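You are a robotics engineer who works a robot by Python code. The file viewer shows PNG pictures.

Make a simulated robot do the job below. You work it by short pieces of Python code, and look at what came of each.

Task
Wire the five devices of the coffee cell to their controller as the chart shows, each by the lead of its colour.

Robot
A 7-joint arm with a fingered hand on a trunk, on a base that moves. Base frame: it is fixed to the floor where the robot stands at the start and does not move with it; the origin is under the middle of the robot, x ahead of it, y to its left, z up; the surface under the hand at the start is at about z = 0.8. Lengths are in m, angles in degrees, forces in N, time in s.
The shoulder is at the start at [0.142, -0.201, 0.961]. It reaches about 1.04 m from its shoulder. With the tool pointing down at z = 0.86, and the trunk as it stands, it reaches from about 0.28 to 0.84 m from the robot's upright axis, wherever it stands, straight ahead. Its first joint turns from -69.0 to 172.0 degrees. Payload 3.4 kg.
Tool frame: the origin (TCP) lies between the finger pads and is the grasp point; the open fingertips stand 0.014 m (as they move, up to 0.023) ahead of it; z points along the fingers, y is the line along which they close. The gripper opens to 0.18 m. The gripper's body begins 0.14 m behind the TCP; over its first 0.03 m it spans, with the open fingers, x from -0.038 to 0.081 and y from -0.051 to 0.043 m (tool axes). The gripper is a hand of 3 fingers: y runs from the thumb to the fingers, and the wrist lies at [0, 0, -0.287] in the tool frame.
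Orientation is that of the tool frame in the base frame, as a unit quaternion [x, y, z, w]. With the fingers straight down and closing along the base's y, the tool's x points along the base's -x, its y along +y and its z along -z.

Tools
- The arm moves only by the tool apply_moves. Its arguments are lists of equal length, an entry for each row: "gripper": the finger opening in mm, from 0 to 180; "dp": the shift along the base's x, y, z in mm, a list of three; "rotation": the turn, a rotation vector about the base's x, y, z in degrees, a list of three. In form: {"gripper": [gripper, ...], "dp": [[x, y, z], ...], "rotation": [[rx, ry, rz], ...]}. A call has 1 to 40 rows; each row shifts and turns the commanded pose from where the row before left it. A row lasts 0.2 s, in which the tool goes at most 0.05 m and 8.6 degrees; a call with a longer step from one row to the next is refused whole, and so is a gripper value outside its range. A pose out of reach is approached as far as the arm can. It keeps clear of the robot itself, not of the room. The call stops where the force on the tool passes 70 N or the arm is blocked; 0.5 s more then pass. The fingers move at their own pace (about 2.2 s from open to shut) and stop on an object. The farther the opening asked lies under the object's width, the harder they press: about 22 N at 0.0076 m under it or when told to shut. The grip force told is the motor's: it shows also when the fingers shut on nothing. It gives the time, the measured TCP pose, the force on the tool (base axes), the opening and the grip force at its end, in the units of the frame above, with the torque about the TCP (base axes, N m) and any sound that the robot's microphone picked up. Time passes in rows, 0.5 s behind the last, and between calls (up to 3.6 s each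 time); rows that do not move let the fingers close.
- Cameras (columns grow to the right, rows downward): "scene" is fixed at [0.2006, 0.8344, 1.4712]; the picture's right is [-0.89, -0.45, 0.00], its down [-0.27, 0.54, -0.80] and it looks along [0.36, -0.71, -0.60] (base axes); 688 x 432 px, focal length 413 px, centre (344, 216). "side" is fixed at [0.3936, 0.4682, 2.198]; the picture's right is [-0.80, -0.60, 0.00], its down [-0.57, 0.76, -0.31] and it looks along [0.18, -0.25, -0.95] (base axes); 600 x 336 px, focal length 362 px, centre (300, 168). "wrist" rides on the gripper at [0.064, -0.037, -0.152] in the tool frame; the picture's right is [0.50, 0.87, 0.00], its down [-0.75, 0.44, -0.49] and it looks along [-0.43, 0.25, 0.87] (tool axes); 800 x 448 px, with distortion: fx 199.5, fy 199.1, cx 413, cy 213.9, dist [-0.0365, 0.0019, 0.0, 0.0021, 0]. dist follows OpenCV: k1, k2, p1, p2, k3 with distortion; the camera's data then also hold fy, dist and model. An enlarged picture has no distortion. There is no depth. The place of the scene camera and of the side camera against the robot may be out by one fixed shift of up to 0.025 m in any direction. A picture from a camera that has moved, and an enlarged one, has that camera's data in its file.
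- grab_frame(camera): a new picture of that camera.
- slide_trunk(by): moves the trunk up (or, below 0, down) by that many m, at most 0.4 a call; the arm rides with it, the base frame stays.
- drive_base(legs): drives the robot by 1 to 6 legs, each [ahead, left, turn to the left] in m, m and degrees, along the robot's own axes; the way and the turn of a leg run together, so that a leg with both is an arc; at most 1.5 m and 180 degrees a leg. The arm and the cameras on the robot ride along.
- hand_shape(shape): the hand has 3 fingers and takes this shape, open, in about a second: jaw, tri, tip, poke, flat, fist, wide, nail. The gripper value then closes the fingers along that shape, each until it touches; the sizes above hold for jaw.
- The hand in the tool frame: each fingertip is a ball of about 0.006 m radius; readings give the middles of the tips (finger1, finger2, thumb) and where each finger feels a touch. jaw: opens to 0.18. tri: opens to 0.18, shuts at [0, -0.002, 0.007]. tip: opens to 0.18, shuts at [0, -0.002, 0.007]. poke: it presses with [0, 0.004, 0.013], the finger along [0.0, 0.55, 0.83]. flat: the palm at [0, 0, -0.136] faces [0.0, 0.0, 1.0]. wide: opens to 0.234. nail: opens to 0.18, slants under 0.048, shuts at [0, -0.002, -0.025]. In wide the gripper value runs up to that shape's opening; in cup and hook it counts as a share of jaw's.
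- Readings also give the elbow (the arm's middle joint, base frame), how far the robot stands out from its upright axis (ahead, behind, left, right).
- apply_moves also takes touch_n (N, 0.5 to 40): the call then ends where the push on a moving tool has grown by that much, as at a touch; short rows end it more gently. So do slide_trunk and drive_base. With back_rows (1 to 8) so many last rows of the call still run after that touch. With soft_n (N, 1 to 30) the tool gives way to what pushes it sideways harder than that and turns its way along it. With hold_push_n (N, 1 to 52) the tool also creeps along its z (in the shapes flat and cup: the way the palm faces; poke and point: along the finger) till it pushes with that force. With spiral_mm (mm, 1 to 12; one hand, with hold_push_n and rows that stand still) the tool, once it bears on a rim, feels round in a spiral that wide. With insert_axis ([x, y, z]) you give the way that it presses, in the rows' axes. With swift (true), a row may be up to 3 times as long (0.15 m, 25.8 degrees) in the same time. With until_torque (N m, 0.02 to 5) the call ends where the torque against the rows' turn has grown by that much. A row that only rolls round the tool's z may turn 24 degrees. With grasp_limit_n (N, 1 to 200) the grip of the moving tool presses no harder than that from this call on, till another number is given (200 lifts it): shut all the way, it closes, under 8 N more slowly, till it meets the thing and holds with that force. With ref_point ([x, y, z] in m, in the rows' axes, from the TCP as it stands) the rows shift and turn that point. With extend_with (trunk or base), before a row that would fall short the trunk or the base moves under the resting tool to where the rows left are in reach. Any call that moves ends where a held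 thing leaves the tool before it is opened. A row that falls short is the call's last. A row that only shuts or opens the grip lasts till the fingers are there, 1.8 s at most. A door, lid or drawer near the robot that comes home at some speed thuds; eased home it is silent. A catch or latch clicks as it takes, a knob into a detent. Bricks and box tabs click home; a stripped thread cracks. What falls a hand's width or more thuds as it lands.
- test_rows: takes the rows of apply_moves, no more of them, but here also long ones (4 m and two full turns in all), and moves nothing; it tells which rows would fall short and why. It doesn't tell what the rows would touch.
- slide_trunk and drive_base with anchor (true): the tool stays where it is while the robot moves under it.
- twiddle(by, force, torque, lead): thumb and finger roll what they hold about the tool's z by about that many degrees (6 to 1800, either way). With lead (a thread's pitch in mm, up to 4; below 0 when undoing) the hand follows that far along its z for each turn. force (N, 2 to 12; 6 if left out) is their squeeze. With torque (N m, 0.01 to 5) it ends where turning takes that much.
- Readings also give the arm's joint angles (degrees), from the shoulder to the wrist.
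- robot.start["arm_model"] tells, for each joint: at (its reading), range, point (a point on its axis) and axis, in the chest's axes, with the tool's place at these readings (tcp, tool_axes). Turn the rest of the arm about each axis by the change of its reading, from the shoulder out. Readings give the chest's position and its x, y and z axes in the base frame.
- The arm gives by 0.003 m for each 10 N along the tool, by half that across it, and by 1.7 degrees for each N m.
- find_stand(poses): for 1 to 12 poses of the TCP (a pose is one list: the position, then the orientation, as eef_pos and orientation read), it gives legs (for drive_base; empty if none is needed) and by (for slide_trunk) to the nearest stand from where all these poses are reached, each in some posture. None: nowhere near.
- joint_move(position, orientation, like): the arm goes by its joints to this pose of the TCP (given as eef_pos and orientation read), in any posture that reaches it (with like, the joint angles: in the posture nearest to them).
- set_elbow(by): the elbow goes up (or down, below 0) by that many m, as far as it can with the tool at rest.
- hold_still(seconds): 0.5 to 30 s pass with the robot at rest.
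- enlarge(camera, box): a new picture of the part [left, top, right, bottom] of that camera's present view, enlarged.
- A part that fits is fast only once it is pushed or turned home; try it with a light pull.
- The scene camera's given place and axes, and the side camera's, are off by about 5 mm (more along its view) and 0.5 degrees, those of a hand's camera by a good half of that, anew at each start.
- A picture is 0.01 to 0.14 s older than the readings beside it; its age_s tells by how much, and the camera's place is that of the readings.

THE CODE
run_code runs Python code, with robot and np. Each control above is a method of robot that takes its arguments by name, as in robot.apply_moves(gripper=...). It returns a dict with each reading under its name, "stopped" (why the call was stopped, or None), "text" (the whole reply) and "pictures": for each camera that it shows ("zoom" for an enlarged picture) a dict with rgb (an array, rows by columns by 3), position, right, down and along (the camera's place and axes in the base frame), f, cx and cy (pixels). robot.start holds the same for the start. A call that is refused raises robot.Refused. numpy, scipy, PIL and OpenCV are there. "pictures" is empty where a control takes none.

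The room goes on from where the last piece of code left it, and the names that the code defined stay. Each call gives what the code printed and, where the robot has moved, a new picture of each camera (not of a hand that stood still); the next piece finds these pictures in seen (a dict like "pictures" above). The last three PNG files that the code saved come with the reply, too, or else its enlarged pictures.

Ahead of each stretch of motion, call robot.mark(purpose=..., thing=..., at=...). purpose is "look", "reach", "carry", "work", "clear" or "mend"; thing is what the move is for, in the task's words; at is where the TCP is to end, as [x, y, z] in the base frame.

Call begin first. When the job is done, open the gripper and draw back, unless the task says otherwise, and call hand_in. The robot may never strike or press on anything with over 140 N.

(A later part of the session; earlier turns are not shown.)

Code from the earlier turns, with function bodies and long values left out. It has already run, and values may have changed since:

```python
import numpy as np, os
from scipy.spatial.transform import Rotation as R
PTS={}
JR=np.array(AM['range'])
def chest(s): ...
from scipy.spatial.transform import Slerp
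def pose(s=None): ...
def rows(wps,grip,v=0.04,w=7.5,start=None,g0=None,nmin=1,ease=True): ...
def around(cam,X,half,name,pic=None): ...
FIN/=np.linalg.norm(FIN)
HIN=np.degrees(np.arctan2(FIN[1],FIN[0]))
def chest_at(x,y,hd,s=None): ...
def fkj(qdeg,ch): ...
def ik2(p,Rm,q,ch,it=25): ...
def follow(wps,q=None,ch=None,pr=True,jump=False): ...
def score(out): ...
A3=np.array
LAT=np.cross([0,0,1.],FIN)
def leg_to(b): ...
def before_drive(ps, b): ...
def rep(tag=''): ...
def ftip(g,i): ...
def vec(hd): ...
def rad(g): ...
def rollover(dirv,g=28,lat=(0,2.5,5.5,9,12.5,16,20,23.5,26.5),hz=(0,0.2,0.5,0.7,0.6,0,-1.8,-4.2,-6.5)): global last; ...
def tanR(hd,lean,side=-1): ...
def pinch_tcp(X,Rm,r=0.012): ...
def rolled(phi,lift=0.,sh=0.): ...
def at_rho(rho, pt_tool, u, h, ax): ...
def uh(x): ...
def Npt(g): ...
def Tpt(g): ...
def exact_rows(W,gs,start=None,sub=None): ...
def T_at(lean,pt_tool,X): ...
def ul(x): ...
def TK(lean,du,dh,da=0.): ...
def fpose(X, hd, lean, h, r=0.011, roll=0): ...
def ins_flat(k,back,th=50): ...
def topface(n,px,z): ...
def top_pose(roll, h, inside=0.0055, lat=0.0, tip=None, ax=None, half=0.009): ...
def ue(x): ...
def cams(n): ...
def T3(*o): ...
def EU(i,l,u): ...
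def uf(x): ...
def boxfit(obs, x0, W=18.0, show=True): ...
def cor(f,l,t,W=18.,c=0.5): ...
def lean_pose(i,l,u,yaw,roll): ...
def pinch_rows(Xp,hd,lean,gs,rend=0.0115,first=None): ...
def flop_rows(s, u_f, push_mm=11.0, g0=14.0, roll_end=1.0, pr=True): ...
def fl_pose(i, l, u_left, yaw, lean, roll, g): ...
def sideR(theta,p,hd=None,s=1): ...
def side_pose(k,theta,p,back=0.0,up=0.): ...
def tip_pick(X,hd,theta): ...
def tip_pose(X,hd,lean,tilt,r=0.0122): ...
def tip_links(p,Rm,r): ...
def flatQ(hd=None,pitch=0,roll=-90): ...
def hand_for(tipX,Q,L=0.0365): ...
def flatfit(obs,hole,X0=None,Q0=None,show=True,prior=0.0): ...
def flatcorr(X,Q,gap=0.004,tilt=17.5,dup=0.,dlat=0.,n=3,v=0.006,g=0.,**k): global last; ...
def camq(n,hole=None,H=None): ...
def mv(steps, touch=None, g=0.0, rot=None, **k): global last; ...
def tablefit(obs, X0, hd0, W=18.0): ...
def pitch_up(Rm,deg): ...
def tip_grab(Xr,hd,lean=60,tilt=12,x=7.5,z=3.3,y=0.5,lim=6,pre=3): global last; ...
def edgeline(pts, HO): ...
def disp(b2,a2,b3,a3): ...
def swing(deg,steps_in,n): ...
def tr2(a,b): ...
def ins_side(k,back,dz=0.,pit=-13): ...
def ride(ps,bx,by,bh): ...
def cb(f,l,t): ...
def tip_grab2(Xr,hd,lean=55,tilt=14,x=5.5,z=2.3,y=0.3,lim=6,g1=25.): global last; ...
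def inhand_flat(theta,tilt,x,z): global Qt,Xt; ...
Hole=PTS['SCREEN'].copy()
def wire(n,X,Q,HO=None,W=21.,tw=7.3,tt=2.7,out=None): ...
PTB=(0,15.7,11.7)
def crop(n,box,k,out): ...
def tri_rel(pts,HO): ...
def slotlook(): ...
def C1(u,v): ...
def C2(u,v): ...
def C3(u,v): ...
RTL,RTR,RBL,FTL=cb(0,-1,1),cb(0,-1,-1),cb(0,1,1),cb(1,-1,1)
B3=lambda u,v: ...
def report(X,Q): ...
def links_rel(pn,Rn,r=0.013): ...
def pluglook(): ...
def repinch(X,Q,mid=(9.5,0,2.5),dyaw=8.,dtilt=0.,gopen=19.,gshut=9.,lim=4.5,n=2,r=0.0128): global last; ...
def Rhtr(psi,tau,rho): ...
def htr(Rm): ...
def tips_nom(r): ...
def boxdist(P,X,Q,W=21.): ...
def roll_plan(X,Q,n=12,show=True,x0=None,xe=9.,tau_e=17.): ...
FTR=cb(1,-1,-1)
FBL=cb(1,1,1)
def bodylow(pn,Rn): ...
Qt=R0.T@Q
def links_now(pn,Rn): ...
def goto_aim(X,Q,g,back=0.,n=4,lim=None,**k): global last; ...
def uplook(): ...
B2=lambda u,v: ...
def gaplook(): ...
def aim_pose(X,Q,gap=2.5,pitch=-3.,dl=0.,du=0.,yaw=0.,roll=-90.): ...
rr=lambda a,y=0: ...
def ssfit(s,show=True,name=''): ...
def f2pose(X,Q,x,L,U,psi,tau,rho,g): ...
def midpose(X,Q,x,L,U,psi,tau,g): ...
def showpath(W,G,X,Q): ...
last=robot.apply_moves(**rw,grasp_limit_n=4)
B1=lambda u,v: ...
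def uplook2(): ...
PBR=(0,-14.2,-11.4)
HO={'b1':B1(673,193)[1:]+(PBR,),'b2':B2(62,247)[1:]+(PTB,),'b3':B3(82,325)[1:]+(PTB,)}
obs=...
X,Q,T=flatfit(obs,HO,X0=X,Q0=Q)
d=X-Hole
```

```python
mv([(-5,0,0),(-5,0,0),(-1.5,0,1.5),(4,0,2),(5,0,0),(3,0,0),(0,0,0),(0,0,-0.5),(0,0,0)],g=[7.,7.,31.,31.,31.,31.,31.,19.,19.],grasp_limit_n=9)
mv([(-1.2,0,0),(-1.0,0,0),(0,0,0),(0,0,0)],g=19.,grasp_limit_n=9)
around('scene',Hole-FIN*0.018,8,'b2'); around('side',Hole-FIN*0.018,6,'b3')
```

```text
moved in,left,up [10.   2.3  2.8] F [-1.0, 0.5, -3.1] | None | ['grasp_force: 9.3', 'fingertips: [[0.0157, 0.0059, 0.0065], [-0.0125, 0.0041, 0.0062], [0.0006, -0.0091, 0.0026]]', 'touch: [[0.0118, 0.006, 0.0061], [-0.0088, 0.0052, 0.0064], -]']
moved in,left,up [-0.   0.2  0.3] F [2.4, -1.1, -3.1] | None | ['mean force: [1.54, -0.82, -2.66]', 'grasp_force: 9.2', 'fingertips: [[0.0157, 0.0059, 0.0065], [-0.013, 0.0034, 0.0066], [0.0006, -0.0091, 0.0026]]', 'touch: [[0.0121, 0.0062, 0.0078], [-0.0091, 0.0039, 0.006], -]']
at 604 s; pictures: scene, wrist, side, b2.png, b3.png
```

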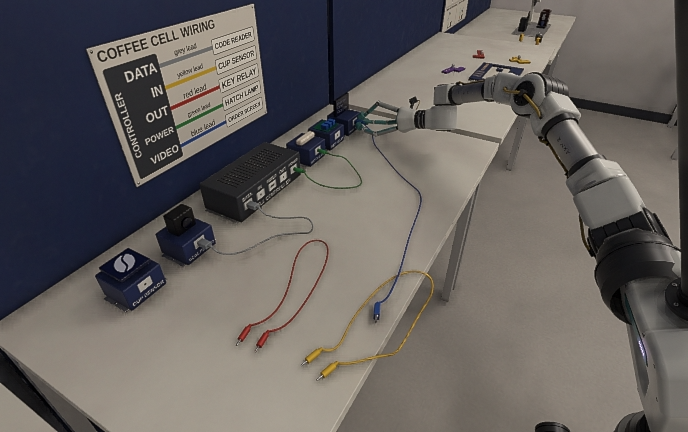

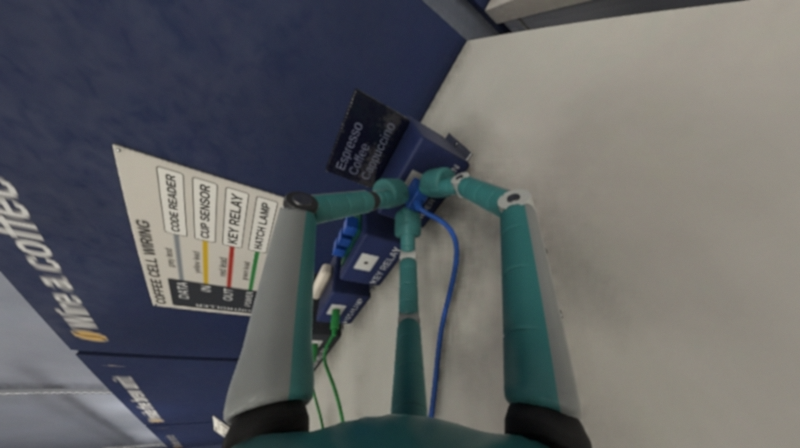

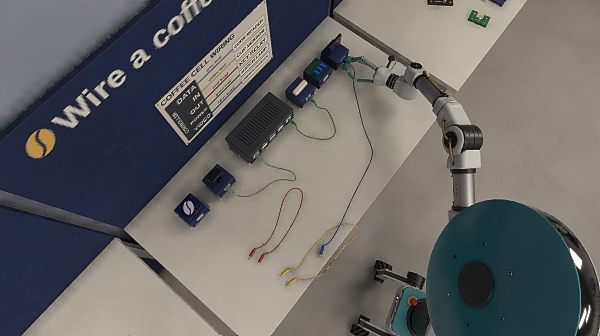

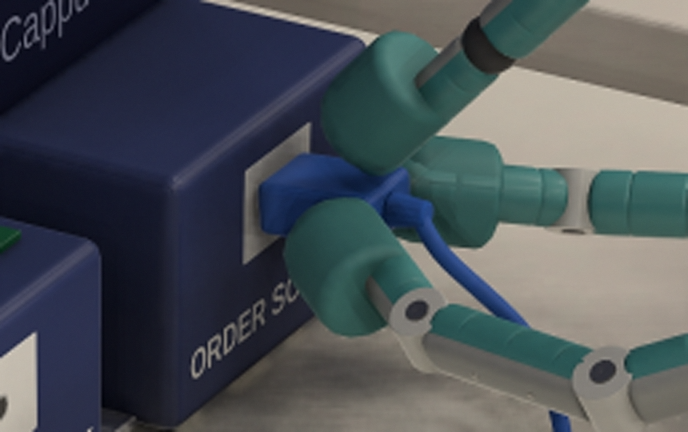

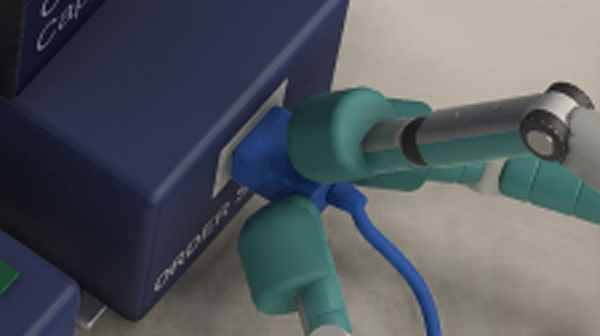

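```python
around('scene',A3([0.37,0.33,0.806]),18,'d2'); around('side',A3([0.37,0.33,0.806]),12,'d3')
```

```text
at 604 s; pictures: d2.png, d3.png
```

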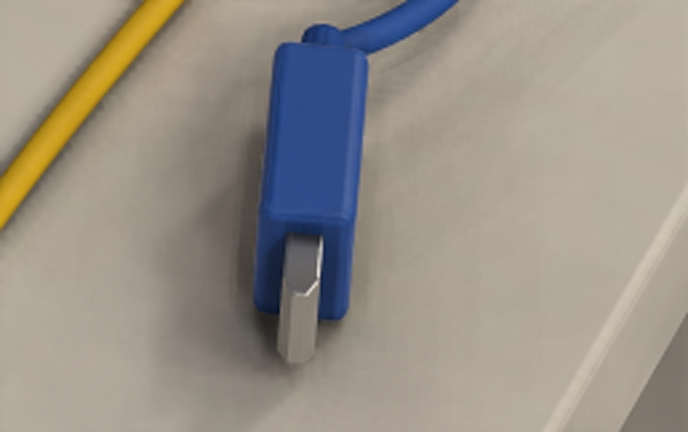

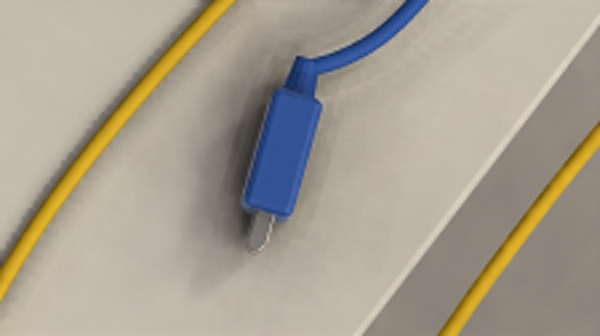

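```python
import inspect
from PIL import Image
p=robot.grab_frame(camera='scene')['pictures']['scene']; Image.fromarray(p['rgb']).resize((1376,864),Image.LANCZOS).save('sc.png')
p=robot.grab_frame(camera='side')['pictures']['side']; Image.fromarray(p['rgb']).resize((1500,840),Image.LANCZOS).save('sd.png')
```

```text
at 604 s; pictures: sc.png, sd.png
```

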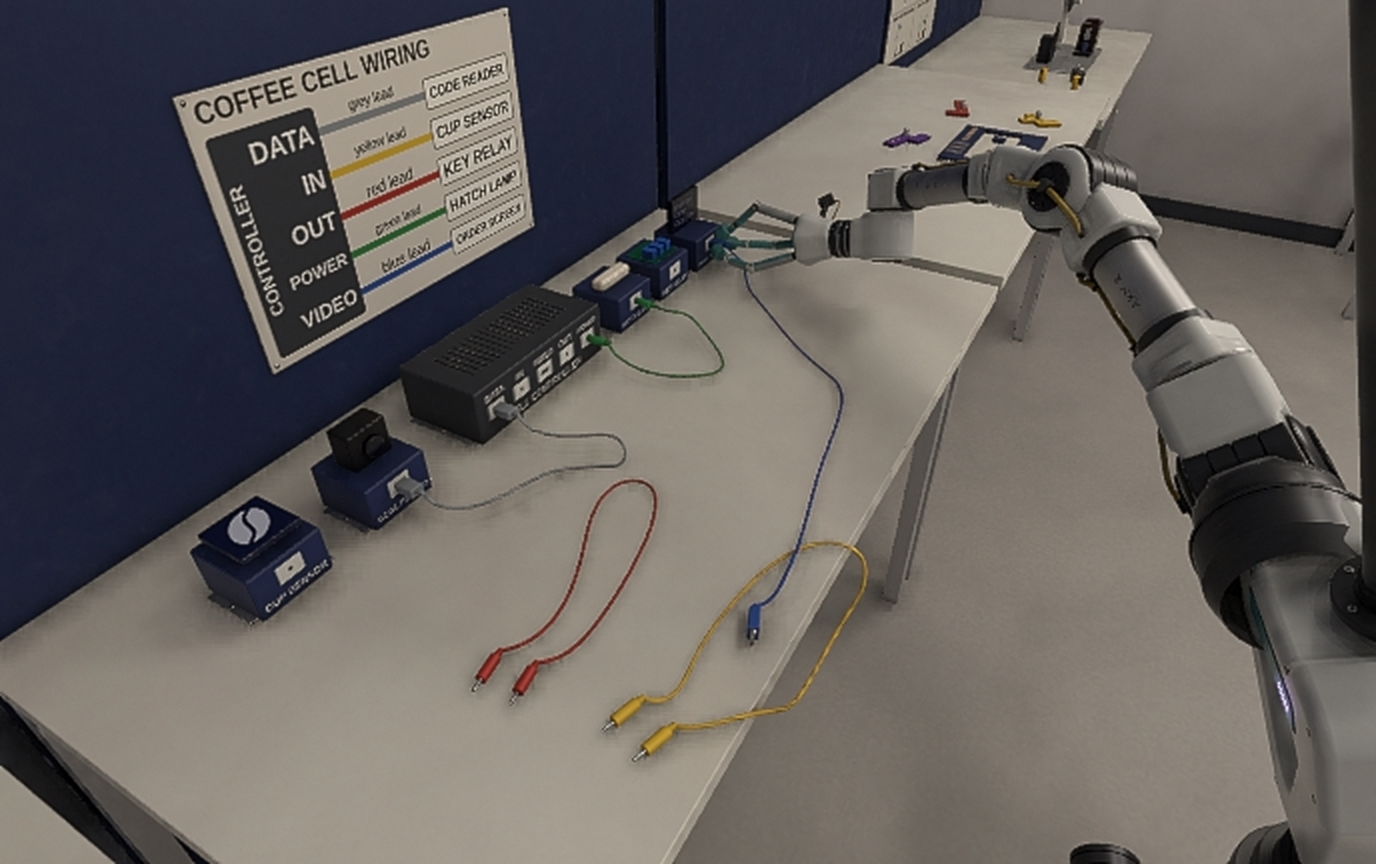

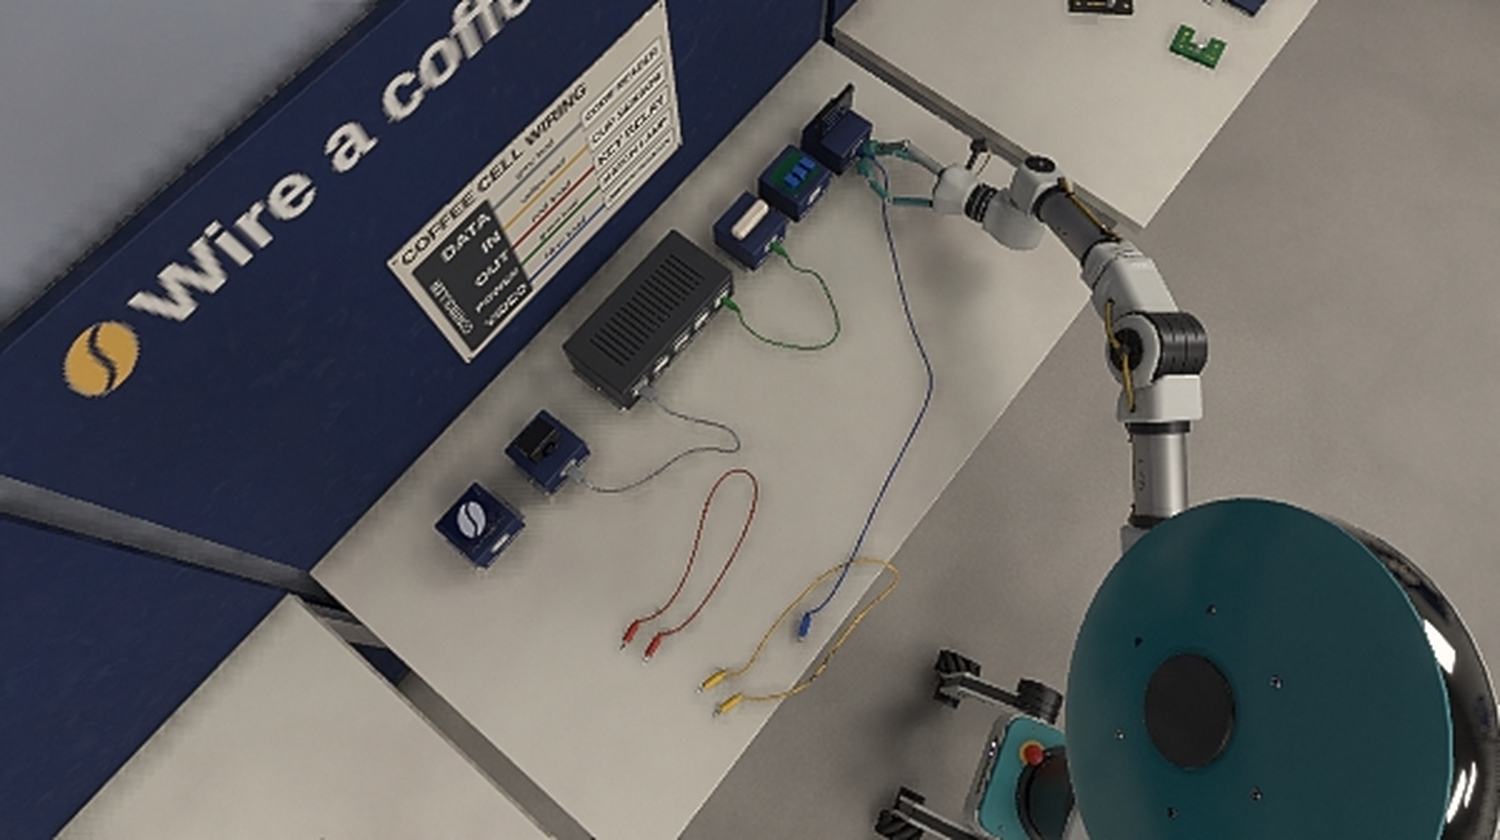

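```python
obs=[('d2',277,46,cb(0,-1,1)),('d2',367,52,cb(0,1,1)),('d2',260,212,cb(1,-1,1)),('d2',356,220,cb(1,1,1)),('d2',256,308,cb(1,-1,-1)),('d2',347,317,cb(1,1,-1)),
('d3',276,90,cb(0,-1,1)),('d3',321,103,cb(0,1,1)),('d3',244,206,cb(1,-1,1)),('d3',290,215,cb(1,1,1))]
XB2,QB2,hB2=tablefit(obs,A3([0.37,0.32,0.81]),100,W=21)
tablefit(obs[:6],A3([0.37,0.32,0.81]),100,W=21); tablefit(obs[6:],A3([0.37,0.32,0.81]),100,W=21)
print(JR)
inhand_flat(58,3,9,2.5)
Hole_S=Hole.copy()
HV=PTS['VIDEO'].copy(); print(HV,{k:v.round(4) for k,v in PTS.items()})
pk=tip_pose(XB2+QB2@A3([0.0058,0,0.0003]),hB2,53,8)
ins=hand_for(HV,flatQ(HIN,-5,-90))
print(pk[0],pk[1].round(2)); print(ins[0],ins[1].round(2))
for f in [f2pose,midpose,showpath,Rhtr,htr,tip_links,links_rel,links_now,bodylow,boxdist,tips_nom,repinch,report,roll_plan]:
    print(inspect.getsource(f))
```

```text
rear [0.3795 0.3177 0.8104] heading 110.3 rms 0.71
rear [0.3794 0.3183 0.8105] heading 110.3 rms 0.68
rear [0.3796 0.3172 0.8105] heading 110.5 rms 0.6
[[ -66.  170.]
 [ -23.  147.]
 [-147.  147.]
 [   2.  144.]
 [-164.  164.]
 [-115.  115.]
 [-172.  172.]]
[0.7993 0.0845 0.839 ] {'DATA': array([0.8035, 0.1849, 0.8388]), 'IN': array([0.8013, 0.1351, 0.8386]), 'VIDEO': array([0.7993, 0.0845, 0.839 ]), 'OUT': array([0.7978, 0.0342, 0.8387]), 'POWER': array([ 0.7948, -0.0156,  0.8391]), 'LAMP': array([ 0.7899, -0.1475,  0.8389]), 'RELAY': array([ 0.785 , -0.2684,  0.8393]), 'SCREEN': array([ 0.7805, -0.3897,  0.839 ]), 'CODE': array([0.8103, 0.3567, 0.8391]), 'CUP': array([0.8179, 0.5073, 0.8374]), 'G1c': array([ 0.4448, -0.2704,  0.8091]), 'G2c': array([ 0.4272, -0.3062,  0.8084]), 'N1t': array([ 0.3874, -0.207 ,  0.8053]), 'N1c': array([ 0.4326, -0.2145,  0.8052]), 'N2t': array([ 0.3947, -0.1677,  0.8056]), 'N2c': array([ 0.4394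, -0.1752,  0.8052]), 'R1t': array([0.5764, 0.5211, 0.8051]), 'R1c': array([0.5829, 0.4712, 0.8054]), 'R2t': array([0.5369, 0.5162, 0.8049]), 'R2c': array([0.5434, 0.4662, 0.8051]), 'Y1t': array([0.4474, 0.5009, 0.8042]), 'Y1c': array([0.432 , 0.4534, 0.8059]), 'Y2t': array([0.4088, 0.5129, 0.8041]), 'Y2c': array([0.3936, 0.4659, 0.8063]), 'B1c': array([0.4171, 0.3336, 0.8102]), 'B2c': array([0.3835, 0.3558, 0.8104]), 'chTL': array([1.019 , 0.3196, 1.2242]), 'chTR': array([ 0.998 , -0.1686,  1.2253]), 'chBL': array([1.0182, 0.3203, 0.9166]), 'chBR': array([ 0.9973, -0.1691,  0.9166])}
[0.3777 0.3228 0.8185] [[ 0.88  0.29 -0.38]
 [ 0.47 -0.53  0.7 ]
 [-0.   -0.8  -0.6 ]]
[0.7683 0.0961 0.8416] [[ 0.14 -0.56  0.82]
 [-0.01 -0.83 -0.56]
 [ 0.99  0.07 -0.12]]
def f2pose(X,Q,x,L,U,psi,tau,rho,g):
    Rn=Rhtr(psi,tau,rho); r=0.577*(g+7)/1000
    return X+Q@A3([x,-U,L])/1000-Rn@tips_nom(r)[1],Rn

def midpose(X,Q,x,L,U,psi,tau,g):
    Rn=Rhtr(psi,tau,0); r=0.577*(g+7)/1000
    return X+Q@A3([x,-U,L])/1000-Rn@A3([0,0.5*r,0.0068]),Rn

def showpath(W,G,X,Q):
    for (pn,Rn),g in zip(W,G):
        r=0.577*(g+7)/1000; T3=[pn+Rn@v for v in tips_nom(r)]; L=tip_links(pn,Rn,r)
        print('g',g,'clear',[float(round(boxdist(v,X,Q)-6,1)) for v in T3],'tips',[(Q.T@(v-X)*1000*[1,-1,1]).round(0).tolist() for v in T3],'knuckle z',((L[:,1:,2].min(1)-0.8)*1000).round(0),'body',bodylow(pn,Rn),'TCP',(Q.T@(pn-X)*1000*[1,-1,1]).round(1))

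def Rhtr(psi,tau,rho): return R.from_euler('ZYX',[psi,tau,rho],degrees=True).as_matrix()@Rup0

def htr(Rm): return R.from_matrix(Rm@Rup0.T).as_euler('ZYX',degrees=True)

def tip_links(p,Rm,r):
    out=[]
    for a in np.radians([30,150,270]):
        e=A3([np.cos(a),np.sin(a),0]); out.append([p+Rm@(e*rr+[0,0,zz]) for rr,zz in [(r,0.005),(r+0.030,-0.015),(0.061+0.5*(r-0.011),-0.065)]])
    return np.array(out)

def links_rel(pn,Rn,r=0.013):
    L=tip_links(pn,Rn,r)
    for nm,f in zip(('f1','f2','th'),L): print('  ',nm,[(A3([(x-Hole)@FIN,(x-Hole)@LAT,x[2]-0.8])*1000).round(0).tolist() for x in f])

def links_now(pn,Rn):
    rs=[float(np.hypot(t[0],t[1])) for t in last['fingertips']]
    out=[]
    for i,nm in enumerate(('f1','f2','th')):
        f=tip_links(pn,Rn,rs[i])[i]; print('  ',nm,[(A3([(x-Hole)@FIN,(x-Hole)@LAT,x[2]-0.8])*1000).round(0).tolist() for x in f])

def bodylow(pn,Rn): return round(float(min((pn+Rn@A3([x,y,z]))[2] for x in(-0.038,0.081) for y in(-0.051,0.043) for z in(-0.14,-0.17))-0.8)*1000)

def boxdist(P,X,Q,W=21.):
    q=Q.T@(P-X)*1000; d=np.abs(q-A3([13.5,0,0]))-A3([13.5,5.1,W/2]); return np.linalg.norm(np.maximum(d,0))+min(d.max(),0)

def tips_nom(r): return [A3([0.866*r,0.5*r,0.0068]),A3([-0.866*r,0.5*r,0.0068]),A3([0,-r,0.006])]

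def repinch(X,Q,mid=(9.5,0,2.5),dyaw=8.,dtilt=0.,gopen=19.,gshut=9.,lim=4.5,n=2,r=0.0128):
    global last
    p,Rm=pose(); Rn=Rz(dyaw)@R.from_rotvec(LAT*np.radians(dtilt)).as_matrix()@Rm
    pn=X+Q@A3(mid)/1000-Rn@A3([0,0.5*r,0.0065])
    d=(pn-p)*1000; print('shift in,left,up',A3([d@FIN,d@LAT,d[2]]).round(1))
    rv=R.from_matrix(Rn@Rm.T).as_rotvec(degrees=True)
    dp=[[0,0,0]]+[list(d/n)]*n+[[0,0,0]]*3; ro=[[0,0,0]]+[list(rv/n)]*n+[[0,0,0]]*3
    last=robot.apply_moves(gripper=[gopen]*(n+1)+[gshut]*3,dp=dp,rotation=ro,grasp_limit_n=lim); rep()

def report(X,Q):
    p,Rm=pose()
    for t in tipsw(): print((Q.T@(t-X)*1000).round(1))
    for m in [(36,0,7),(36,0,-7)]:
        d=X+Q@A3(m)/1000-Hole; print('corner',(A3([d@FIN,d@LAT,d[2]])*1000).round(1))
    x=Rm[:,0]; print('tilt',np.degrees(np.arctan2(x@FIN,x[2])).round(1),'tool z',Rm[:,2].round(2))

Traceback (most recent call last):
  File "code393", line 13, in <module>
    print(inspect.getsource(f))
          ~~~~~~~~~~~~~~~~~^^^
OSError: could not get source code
at 604 s; pictures: none, as the robot has not moved
```

```python
p0,R0=pose()
hov=(pk[0]+A3([0,0,0.025]),pk[1])
up=(p0-FIN*0.03+A3([0,0,0.045]),R0)
sl=Slerp([0,1],R.from_matrix([R0,hov[1]]))
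mid=(A3([0.58,-0.05,0.95]),sl(0.5).as_matrix())
lift=(pk[0]+A3([0.01,-0.01,0.08]),pk[1])
sl2=Slerp([0,1],R.from_matrix([pk[1],ins[1]]))
print(np.degrees(R.from_matrix(ins[1]@pk[1].T).as_rotvec()))
mid2=(A3([0.56,0.2,0.93]),sl2(0.55).as_matrix())
upr=(HV-FIN*0.04+A3([0,0,0.008]),Rhtr(HIN,13,0))
o=follow([up,mid,hov,pk,lift,mid2,ins,upr])
```

```text
[-55.7842 -84.1435 -82.5324]
[  -6.  126.  -28.   58. -104.  -34.   69.] err 0.0 margin 21 elbow [ 0.18 -0.21  1.13] wrist [ 0.44 -0.38  0.96]
[  12.  137.  -21.   82. -144.  -61.   73.] err 0.0 margin 10 elbow [ 0.12 -0.17  1.22] wrist [ 0.43 -0.27  1.07]
[ -12.  147.   27.  102. -164.  -60.   75.] err 0.0207 margin 0 elbow [ 0.24 -0.07  1.21] wrist [0.49 0.11 1.01]
[ -15.  147.   27.  102. -164.  -58.   73.] err 0.0215 margin 0 elbow [ 0.25 -0.07  1.2 ] wrist [0.49 0.11 0.99]
[  -8.  147.   28.   98. -164.  -67.   80.] err 0.0202 margin 0 elbow [ 0.22 -0.07  1.23] wrist [0.5  0.1  1.07]
[  14.  147.    5.  118. -164.  -10.  100.] err 0.2301 margin 0 elbow [ 0.11 -0.1   1.28] wrist [0.39 0.01 1.07]
[ -51.  147.   63.   83. -157.   92.   14.] err 0.3484 margin 0 elbow [ 0.35 -0.03  1.03] wrist [0.54 0.23 0.88]
[ -42.  125.   61.  103. -162.   56.   96.] err 0.0054 margin 0 elbow [ 0.27 -0.16  1.04] wrist [0.48 0.1  0.91]
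at 604 s; pictures: none, as the robot has not moved
```

```python
import time
t0=time.time()
res=[]
mid2a=(A3([0.47,0.26,0.92]),sl2(0.3).as_matrix()); mid2b=(A3([0.62,0.16,0.92]),sl2(0.7).as_matrix())
pre=(ins[0]-FIN*0.03+A3([0,0,0.01]),ins[1])
path=[pre,mid2b,mid2a,lift,pk]
q00=np.array(last['joint angles'],float)
for hd_ in (0,15,30,45):
  for x in (-0.32,-0.22,-0.12):
    for y in (0.0,0.12,0.24,0.36,0.48):
        if time.time()-t0>50: break
        ch=chest_at(x,y,hd_)
        o1=follow([upr,ins]+path,q00,ch,False,True)
        res.append((score(o1),x,y,hd_,o1[1][0].round(),o1[-1][0].round(),round(min(o[3][3][2] for o in o1),2)))
res.sort(key=lambda r:-r[0])
for r in res[:14]: print(r)
print(time.time()-t0,len(res))
```

```text
(np.float64(3.982793607093285), -0.32, 0.48, 45, array([-40., 143., -66.,  75.,  15., -29., -61.]), array([  64.,  113.,  -75.,   67.,  -16.,  101., -127.]), np.float64(1.06))
(np.float64(1.3060516275174052), -0.32, 0.48, 30, array([ -30.,  140.,  -25.,   76.,   26.,  -45., -111.]), array([  11.,  112.,  -24.,   71.,   -9.,   94., -127.]), np.float64(1.05))
(np.float64(-91.60608547338659), -0.22, 0.48, 30, array([ -11.,  133.,  -29.,   99.,   16.,  -62., -115.]), array([  53.,  114.,  -56.,   93.,  -19.,   88., -120.]), np.float64(1.08))
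(np.float64(-93.15172836451687), -0.32, 0.36, 45, array([ -24.,  139.,  -41.,   85.,   32.,  -47., -104.]), array([  51.,  114.,  -61.,   82.,  -11.,   86., -120.]), np.float64(1.09))
(np.float64(-95.5515767395811), -0.22, 0.48, 15, array([ -30.,  135.,    9.,   94.,   17.,  -68., -133.]), array([  -1.,  115.,   -1.,   92.,  -13.,   83., -119.]), np.float64(1.09))
(np.float64(-96.88665242773017), -0.12, 0.48, 0, array([ -40.,  140.,   32.,  105.,   13.,  -82., -141.]), array([ -16.,  122.,   19.,  106.,  -15.,   74., -114.]), np.float64(1.07))
(np.float64(-106.61116302765576), -0.32, 0.48, 15, array([ -45.,  141.,   18.,   67.,   24.,  -55., -138.]), array([ -26.,  125.,   15.,   69.,   -5.,   92., -124.]), np.float64(1.04))
(np.float64(-118.76932468411573), -0.22, 0.48, 45, array([-13., 138., -63.,  98.,  10., -51., -83.]), array([  88.,  126.,  -88.,   87.,  -26.,   96., -120.]), np.float64(1.05))
(np.float64(-152.7309642257178), -0.12, 0.48, 15, array([ -18.,  131.,   -3.,  114.,   12.,  -79., -129.]), array([  39.,  107.,  -32.,  109.,  -25.,   80., -109.]), np.float64(1.06))
(np.float64(-158.06686239218345), -0.32, 0.36, 30, array([ -33.,  135.,    1.,   80.,   30.,  -62., -132.]), array([   1.,  114.,   -7.,   82.,   -8.,   81., -117.]), np.float64(1.08))
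(np.float64(-238.76473962326148), -0.22, 0.36, 30, array([ -18.,  131.,   -7.,  103.,   23.,  -76., -128.]), array([  40.,  109.,  -37.,  102.,  -20.,   75., -107.]), np.float64(1.07))
(np.float64(-282.96519867254466), -0.12, 0.0, 30, array([ -51.,  147.,   49.,   99.,   39., -115., -140.]), array([ -66.,  123.,  105.,  128.,  112.,  -49., -172.]), np.float64(0.97))
(np.float64(-294.6187767522331), -0.12, 0.48, 30, array([   5.,  129.,  -40.,  117.,    8.,  -73., -116.]), array([  85.,  121.,  -80.,  109.,  -29.,   87., -111.]), np.float64(1.05))
(np.float64(-349.5861573599281), -0.22, 0.36, 45, array([  -2.,  132.,  -44.,  106.,   22.,  -66., -112.]), array([  82.,  122.,  -80.,  101.,  -23.,   81., -110.]), np.float64(1.06))
20.456291913986206 60
at 604 s; pictures: none, as the robot has not moved
```

```python
t0=time.time()
seeds=[np.array(s,float) for s in ([-12,130,20,100,-130,-60,70],[0,120,0,90,30,60,-110],[20,110,-40,80,-10,90,-120],[0,120,0,90,-100,-60,20])]
resP=[]
for hd_ in (10,25,40,55):
  for x in (-0.32,-0.2,-0.08):
    for y in (-0.1,0.05,0.2,0.35):
        ch=chest_at(x,y,hd_)
        for si,s in enumerate(seeds[:2]):
            o1=follow([pk,lift],s,ch,False,True)
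            resP.append((round(score(o1)),x,y,hd_,si,o1[0][0].round()))
resP.sort(key=lambda r:-r[0])
for r in resP[:25]: print(r)
print(time.time()-t0)
resI=[]
for hd_ in (-10,5,20,35):
  for x in (-0.32,-0.2,-0.08):
    for y in (0.2,0.35,0.5,0.65):
        ch=chest_at(x,y,hd_)
        for si,s in enumerate([np.array([-20,130,-20,70,-130,40,20.]),np.array([-20,130,-20,70,30,-40,-120.])]):
            o1=follow([pre,ins,upr],s,ch,False,True)
            resI.append((round(score(o1)),x,y,hd_,si,o1[1][0].round(),o1[2][0].round()))
resI.sort(key=lambda r:-r[0])
for r in resI[:25]: print(r)
```

```text
(34, -0.2, 0.35, 25, 1, array([  21.,  110.,  -17.,  106.,  -18.,   70., -107.]))
(32, -0.32, 0.2, 40, 1, array([   6.,  112.,   -9.,   90.,   -8.,   69., -108.]))
(32, -0.32, 0.05, 55, 1, array([  23.,  111.,  -27.,   91.,   -6.,   61., -103.]))
(30, -0.2, 0.2, 40, 1, array([  40.,  113.,  -38.,  114.,  -15.,   57., -101.]))
(28, -0.2, 0.05, 40, 1, array([ -5., 119.,   8., 112.,  -7.,  43., -97.]))
(28, -0.2, 0.05, 55, 1, array([ 46., 116., -47., 115., -11.,  47., -98.]))
(27, -0.32, 0.35, 25, 1, array([ -15.,  118.,   10.,   81.,   -8.,   80., -115.]))
(27, -0.2, 0.2, 25, 1, array([ -13.,  120.,   17.,  110.,  -10.,   53., -101.]))
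(27, -0.32, 0.2, 55, 1, array([  52.,  118.,  -62.,   91.,   -6.,   73., -114.]))
(27, -0.2, -0.1, 55, 1, array([ -0., 118.,   0., 108.,  -2.,  37., -95.]))
(26, -0.32, -0.1, 55, 1, array([ -15.,  120.,    9.,   84.,    3.,   54., -101.]))
(24, -0.32, 0.05, 40, 1, array([ -21.,  123.,   19.,   87.,   -2.,   58., -103.]))
(24, -0.2, 0.35, 40, 1, array([  63.,  122.,  -68.,  108.,  -16.,   74., -115.]))
(23, -0.2, 0.35, 10, 1, array([ -24.,  124.,   28.,  101.,  -12.,   67., -107.]))
(23, -0.32, 0.35, 40, 1, array([  36.,  111.,  -43.,   83.,  -11.,   83., -117.]))
(21, -0.08, 0.35, 10, 1, array([  -5.,  115.,   13.,  123.,  -19.,   58., -101.]))
(20, -0.32, 0.2, 25, 1, array([ -30.,  127.,   30.,   84.,   -5.,   67., -106.]))
(18, -0.32, 0.35, 55, 1, array([  61.,  123.,  -81.,   80.,   -6.,   88., -127.]))
(18, -0.2, 0.2, 55, 1, array([  72.,  127.,  -77.,  114.,  -14.,   63., -108.]))
(17, -0.08, 0.35, 25, 1, array([  57.,  114.,  -52.,  127.,  -24.,   63., -102.]))
(17, -0.08, -0.1, 55, 1, array([  5., 119.,  -0., 127.,  -7.,  21., -86.]))
(16, -0.08, 0.2, 10, 1, array([-31., 131.,  42., 123., -16.,  40., -90.]))
(15, -0.2, -0.1, 40, 1, array([-31., 132.,  36.,  99.,  -5.,  37., -89.]))
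(14, -0.08, 0.05, 25, 1, array([-27., 133.,  38., 124., -11.,  27., -85.]))
(14, -0.08, 0.2, 25, 1, array([  2., 113.,   7., 130., -21.,  42., -89.]))
10.72417664527893
(35, -0.32, 0.65, 35, 1, array([ -20.,  108.,  -18.,   52.,    3.,  -31., -123.]), array([  87.,   90.,  -92.,   37.,   36.,   19., -107.]))
(31, -0.32, 0.5, 35, 1, array([ -18.,  116.,  -13.,   73.,   14.,  -51., -133.]), array([ 123.,   97., -113.,   60.,  -45.,    0.,  -39.]))
(29, -0.2, 0.35, 35, 1, array([  -7.,  117.,  -12.,  108.,   16.,  -82., -136.]), array([ 67., 111., -75., 107., -17., -37., -53.]))
(28, -0.08, 0.65, 20, 1, array([  27.,  115.,  -50.,  107.,   -9.,  -60., -130.]), array([ 123.,  115., -110.,   89.,  -35.,    3.,  -59.]))
(28, -0.2, 0.5, 35, 1, array([  20.,  114.,  -45.,  100.,    5.,  -65., -133.]), array([ 103.,  115., -100.,   89.,  -31.,  -12.,  -51.]))
(28, -0.2, 0.65, 35, 1, array([  27.,  115.,  -64.,   83.,   -6.,  -46., -117.]), array([ 134.,  116., -112.,   63.,  -28.,   14.,  -70.]))
(27, -0.08, 0.65, 5, 1, array([ -17.,  120.,    1.,  105.,   -3.,  -64., -135.]), array([   6.,   76.,   16.,  102.,   26.,  -20., -128.]))
(26, -0.2, 0.5, 20, 1, array([ -21.,  121.,    3.,   98.,   10.,  -70., -137.]), array([   5.,   74.,   17.,   99.,   12.,  -29., -114.]))
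(23, -0.32, 0.35, 35, 1, array([ -29.,  124.,    5.,   81.,   23.,  -66., -138.]), array([ -7.,  84.,  20.,  85.,   1., -30., -89.]))
(19, -0.08, 0.5, 5, 1, array([ -32.,  128.,   21.,  115.,    8.,  -84., -140.]), array([-27.,  93.,  32., 113., -10., -33., -76.]))
(18, -0.08, 0.5, 20, 1, array([   4.,  114.,  -19.,  121.,    2.,  -82., -138.]), array([ 81., 113., -84., 112., -30., -25., -50.]))
(17, -0.2, 0.35, 20, 1, array([ -36.,  130.,   24.,  102.,   19.,  -85., -141.]), array([-31.,  97.,  35., 107.,  -5., -44., -73.]))
(17, -0.2, 0.2, 35, 1, array([ -29.,  129.,   15.,  106.,   29.,  -94., -136.]), array([-14.,  85.,  23., 116.,  -2., -60., -84.]))
(14, -0.32, 0.2, 35, 1, array([ -43.,  133.,   25.,   78.,   31.,  -77., -144.]), array([-35., 102.,  36.,  91.,   1., -45., -70.]))
(14, -0.32, 0.35, 35, 0, array([ -29.,  130.,   14.,   69., -146.,   62.,   25.]), array([  19.,   74.,   25.,   78., -145.,   33.,   34.]))
(14, -0.32, 0.5, 35, 0, array([ -23.,  127.,   -6.,   64., -148.,   46.,   35.]), array([  29.,  104.,  -32.,   58., -122.,   -3.,   59.]))
(14, -0.08, 0.5, 35, 1, array([  41.,  121.,  -69.,  121.,   -3.,  -75., -128.]), array([ 110.,  133., -106.,  109.,  -26.,  -15.,  -63.]))
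(13, -0.2, 0.65, 20, 1, array([ -10.,  114.,  -14.,   85.,   -0.,  -51., -131.]), array([ 148.,   98., -134.,   71.,  -18.,    3.,  -74.]))
(13, -0.08, 0.35, 20, 1, array([ -24.,  127.,   12.,  125.,   18.,  -99., -134.]), array([  -5.,   70.,   20.,  130.,   -2.,  -55., -103.]))
(13, -0.08, 0.65, 35, 1, array([  41.,  125.,  -84.,  104.,  -16.,  -55., -109.]), array([ 127.,  134., -105.,   82.,  -38.,   14.,  -63.]))
(11, -0.2, 0.5, 5, 1, array([ -44.,  136.,   33.,   91.,   13.,  -71., -144.]), array([-47., 111.,  49.,  90., -13., -25., -62.]))
(11, -0.32, 0.5, 20, 0, array([ -40.,  136.,   27.,   59., -149.,   51.,   21.]), array([ -36.,  109.,   45.,   59., -128.,    6.,   55.]))
(11, -0.32, 0.5, 20, 1, array([ -42.,  131.,   18.,   69.,   19.,  -54., -140.]), array([-55., 104.,  58.,  63., -24.,  -9., -51.]))
(8, -0.08, 0.65, -10, 1, array([ -42.,  135.,   32.,   98.,    2.,  -65., -142.]), array([-58., 111.,  64.,  87., -28., -10., -56.]))
(8, -0.32, 0.35, 20, 1, array([ -49.,  139.,   32.,   72.,   24.,  -69., -147.]), array([-47., 113.,  45.,  80.,  -4., -31., -63.]))
at 604 s; pictures: none, as the robot has not moved
```

```python
t0=time.time(); res=[]
for hd_ in (22,28,34,40):
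  for x in (-0.28,-0.22,-0.16):
    for y in (0.25,0.32,0.39,0.46):
        ch=chest_at(x,y,hd_)
        o1=follow([pk,lift,mid2a,mid2b,pre,ins,upr],seeds[1],ch,False,True)
        res.append((round(score(o1)),x,y,hd_,o1[0][0].round(),o1[-2][0].round(),o1[-1][0].round()))
res.sort(key=lambda r:-r[0])
for r in res[:14]: print(r)
print(time.time()-t0)
print(robot.find_stand(poses=[list(p)+list(R.from_matrix(Q).as_quat()) for p,Q in (pk,ins,upr)])['text'])
```

```text
(11, -0.28, 0.46, 22, array([  -1.,  113.,   -4.,   82.,  -12.,   87., -119.]), array([ -32.,  134.,   22.,   74., -151.,   60.,   26.]), array([ -25.,   99.,   43.,   77., -147.,   19.,   67.]))
(8, -0.28, 0.39, 22, array([  -8.,  116.,    5.,   87.,  -11.,   79., -115.]), array([ -36.,  137.,   30.,   74., -150.,   67.,   23.]), array([ -32.,  103.,   50.,   85., -156.,   30.,   79.]))
(8, -0.22, 0.39, 22, array([  10.,  111.,   -8.,  100.,  -16.,   75., -110.]), array([ -28.,  134.,   25.,   90., -151.,   75.,   27.]), array([ -12.,   93.,   36.,   98., -156.,   36.,   73.]))
(8, -0.22, 0.46, 22, array([  22.,  110.,  -23.,   94.,  -18.,   83., -115.]), array([ -23.,  130.,   16.,   89., -154.,   68.,   29.]), array([  12.,   76.,   26.,   89., -139.,   31.,   34.]))
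(7, -0.28, 0.39, 28, array([  12.,  111.,  -14.,   88.,  -14.,   81., -114.]), array([ -29.,  132.,   18.,   78., -149.,   66.,   27.]), array([  -4.,   91.,   28.,   85., -151.,   29.,   64.]))
(7, -0.22, 0.32, 28, array([  19.,  110.,  -17.,  104.,  -16.,   69., -106.]), array([ -26.,  133.,   23.,   91., -149.,   80.,   28.]), array([  10.,   79.,   25.,  103., -157.,   46.,   58.]))
(5, -0.28, 0.32, 28, array([   1.,  113.,   -2.,   93.,  -11.,   73., -111.]), array([ -34.,  135.,   27.,   77., -147.,   72.,   24.]), array([ -21.,   99.,   41.,   91., -159.,   37.,   80.]))
(5, -0.28, 0.32, 34, array([  24.,  110.,  -25.,   93.,  -14.,   75., -110.]), array([ -26.,  130.,   15.,   80., -147.,   70.,   27.]), array([  40.,   99.,  -23.,   92., -159.,   35.,   84.]))
(5, -0.28, 0.39, 40, array([  50.,  116.,  -59.,   89.,  -12.,   84., -120.]), array([  -8.,  118.,   -3.,   82., -154.,   65.,   26.]), array([  76.,  108.,  -64.,   86., -157.,   22.,   83.]))
(4, -0.28, 0.32, 22, array([ -16.,  119.,   15.,   91.,   -9.,   72., -111.]), array([ -41.,  140.,   39.,   73., -149.,   73.,   20.]), array([ -36.,  109.,   53.,   89., -160.,   38.,   86.]))
(4, -0.28, 0.25, 34, array([   8.,  112.,   -8.,   96.,  -11.,   68., -107.]), array([ -32.,  134.,   25.,   78., -145.,   76.,   24.]), array([  -9.,   94.,   31.,   95., -160.,   45.,   79.]))
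(3, -0.22, 0.32, 22, array([  -3.,  115.,    5.,  103.,  -13.,   67., -107.]), array([ -34.,  138.,   34.,   88., -150.,   81.,   24.]), array([ -26.,  101.,   46.,  102., -161.,   45.,   85.]))
(3, -0.16, 0.32, 22, array([  12.,  111.,   -7.,  114.,  -18.,   63., -102.]), array([ -29.,  136.,   30.,  101., -149.,   89.,   29.]), array([  -9.,   91.,   35.,  114., -161.,   51.,   78.]))
(3, -0.16, 0.46, 22, array([  43.,  113.,  -43.,  106.,  -20.,   79., -114.]), array([ -14.,  125.,   12.,  103., -158.,   76.,   29.]), array([  67.,  104.,  -50.,  104., -160.,   28.,   84.]))
17.648425817489624
legs: []
by: 0.0
at 604 s; pictures: scene, wrist, side
```

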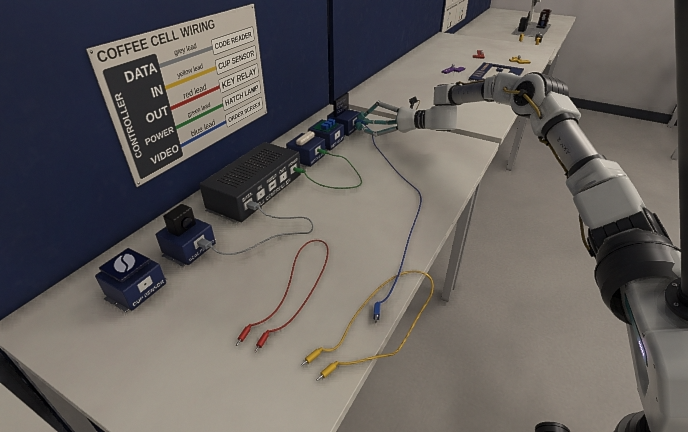

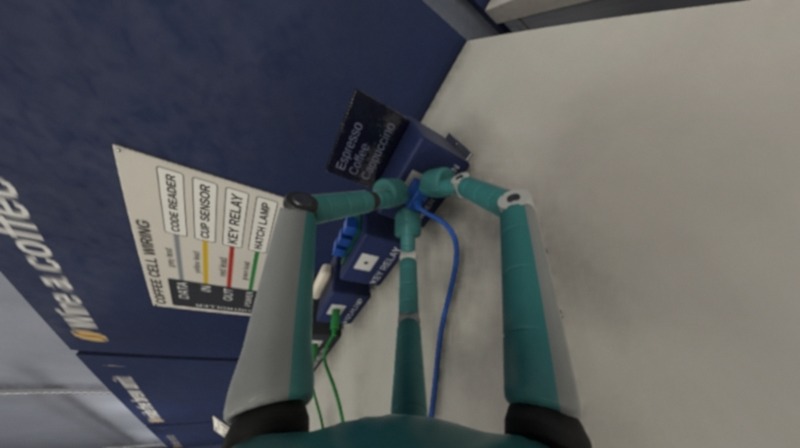

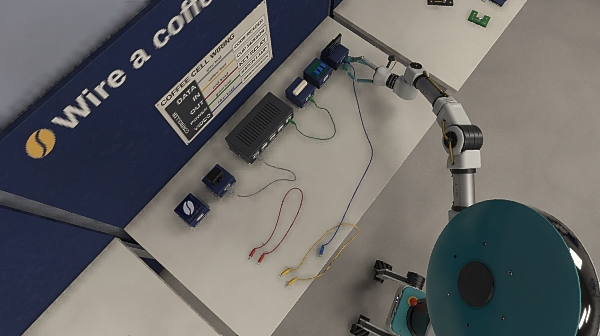

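```python
robot.mark(purpose="clear",thing="blue plug in ORDER SCREEN",at=[0.68,-0.385,0.94])
p0,R0=pose()
a=p0+FIN*0.001
r1=dict(gripper=[27.,34.,34.],dp=[list(FIN*0.6),list(FIN*0.4),[0,0,0]],rotation=[[0,0,0]]*3)
r2=rows([(a-FIN*0.006+A3([0,0,0.022]),R0),(a-FIN*0.03+A3([0,0,0.06]),R0),(a-FIN*0.07+A3([0,0,0.09]),R0)],34,v=0.022,start=(a,R0))
last=robot.apply_moves(**{k:r1[k]+r2[k] for k in r1}); rep('clear')
around('scene',Hole,22,'a2'); around('side',Hole,20,'a3')
```

```text
clear None [0.6753, -0.3816, 0.9409] [-0.1, 0.2, 1.1] ['clock: 607.1', 'opening: 0.0352', 'grasp_force: 0.1', 'fingertips: [[0.0199, 0.0131, 0.0063], [-0.0195, 0.011, 0.0074], [-0.0002, -0.0228, 0.0073]]']
at 607 s; pictures: scene, wrist, side, a2.png, a3.png
```

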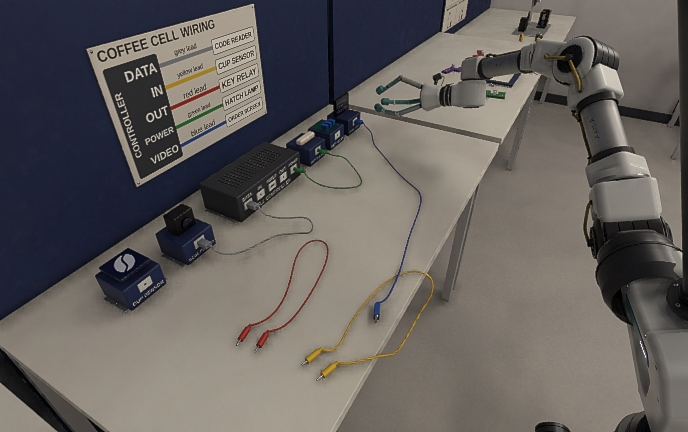

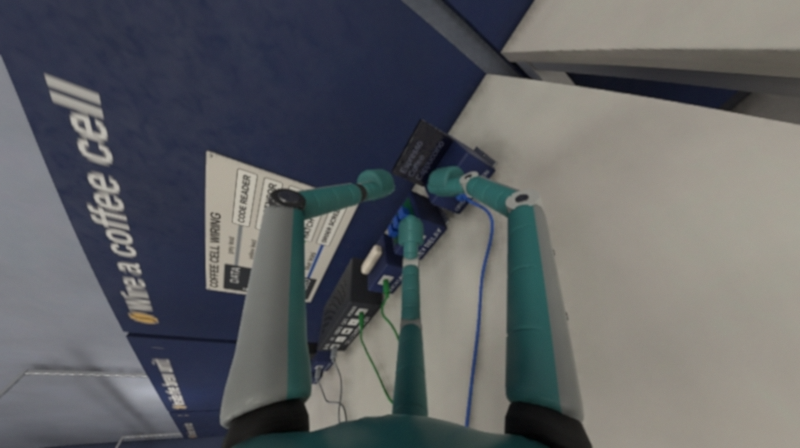

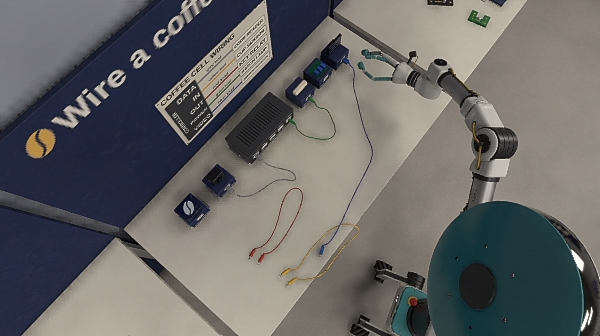

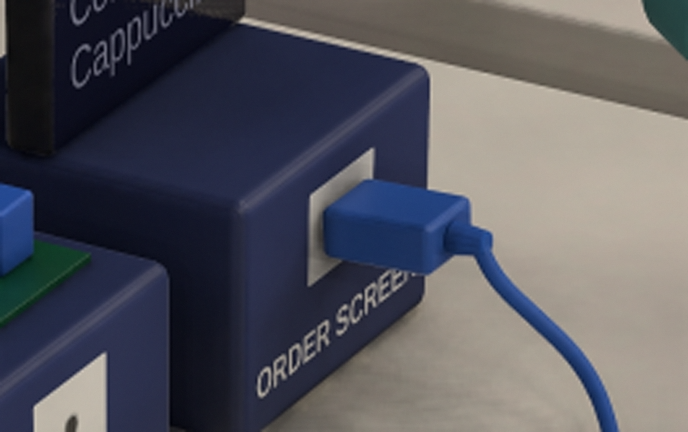

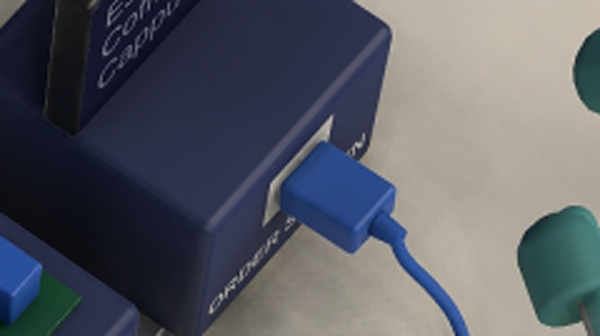

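```python
stand=(-0.23,0.39,30.)
hi=(pk[0]+A3([0.012,-0.03,0.10]),pk[1])
bd=before_drive(hi,stand); print(bd[0])
chS=chest_at(*stand); qh,e,pts=ik2(hi[0],hi[1],seeds[1],chS,60); print(qh.round(),e)
q0=np.array(last['joint angles']); chN=chest(last)
for s in np.linspace(0,1,9):
    a,b,pts,J=fkj(q0+(qh-q0)*s,chN); print(round(s,2),a.round(2),'wrist',pts[5].round(2),'elbow',pts[3].round(2),'z',b[:,2].round(2),bodylow(a,b))
print(leg_to(stand))
# joint-space carry
qp=ik2(lift[0],lift[1],qh,chS,60)[0]; qi=ik2(pre[0],pre[1],A3([-7,117,-12,100,16,-70,-136.]),chS,60)[0]; print(qp.round(),qi.round())
for s in np.linspace(0,1,9):
    a,b,pts,J=fkj(qp+(qi-qp)*s,chS); Qp=b@Qt; print(round(s,2),a.round(2),'wrist',pts[5].round(2),R.from_matrix(Qp).as_euler('ZYX',degrees=True).round(),bodylow(a,b))
```

```text
[ 0.3594 -0.0373  0.9185]
[  41.  115.  -33.   91.  -14.   90. -107.] 3.2174887093433584e-16
0.0 [ 0.67 -0.38  0.95] wrist [ 0.39 -0.38  1.01] elbow [ 0.14 -0.19  1.18] z [ 0.97 -0.   -0.23] 137
0.12 [ 0.66 -0.43  0.94] wrist [ 0.39 -0.36  1.01] elbow [ 0.12 -0.21  1.18] z [ 0.94 -0.24 -0.24] 125
0.25 [ 0.64 -0.45  0.91] wrist [ 0.4  -0.34  1.01] elbow [ 0.1  -0.22  1.17] z [ 0.84 -0.4  -0.37] 107
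0.38 [ 0.6  -0.44  0.86] wrist [ 0.4  -0.32  1.02] elbow [ 0.09 -0.23  1.17] z [ 0.71 -0.42 -0.56] 88
0.5 [ 0.57 -0.39  0.81] wrist [ 0.4  -0.31  1.03] elbow [ 0.08 -0.24  1.16] z [ 0.58 -0.3  -0.76] 79
0.62 [ 0.53 -0.31  0.78] wrist [ 0.4  -0.29  1.04] elbow [ 0.06 -0.25  1.15] z [ 0.43 -0.05 -0.9 ] 85
0.75 [ 0.48 -0.2   0.79] wrist [ 0.4  -0.28  1.06] elbow [ 0.05 -0.26  1.14] z [ 0.27  0.27 -0.92] 105
0.88 [ 0.43 -0.11  0.84] wrist [ 0.4  -0.27  1.07] elbow [ 0.05 -0.26  1.12] z [ 0.09  0.57 -0.82] 121
1.0 [ 0.36 -0.04  0.92] wrist [ 0.4  -0.26  1.09] elbow [ 0.04 -0.27  1.11] z [-0.14  0.79 -0.6 ] 168
[0.0205637358826697, 0.14315428250916323, 18.3]
[  43.  111.  -32.   93.  -18.   87. -103.] [ -12.  118.   -4.  106.   15.  -80. -139.]
0.0 [0.39 0.31 0.9 ] wrist [0.5  0.11 1.07] [115.   5.  -0.] 148
0.12 [0.47 0.36 0.88] wrist [0.5  0.13 1.06] [102.   6. -12.] 126
0.25 [0.56 0.37 0.87] wrist [0.51 0.15 1.04] [ 88.   6. -23.] 108
0.38 [0.65 0.36 0.86] wrist [0.51 0.17 1.02] [ 74.   6. -34.] 91
0.5 [0.71 0.33 0.85] wrist [0.51 0.19 1.  ] [ 59.   7. -44.] 75
0.62 [0.76 0.28 0.85] wrist [0.51 0.21 0.97] [ 44.   7. -55.] 61
0.75 [0.78 0.22 0.84] wrist [0.51 0.22 0.95] [ 29.   7. -66.] 48
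0.88 [0.77 0.15 0.84] wrist [0.51 0.24 0.92] [ 13.   7. -77.] 38
1.0 [0.74 0.1  0.85] wrist [0.5  0.26 0.89] [ -2.   5. -90.] 27
at 607 s; pictures: none, as the robot has not moved
```

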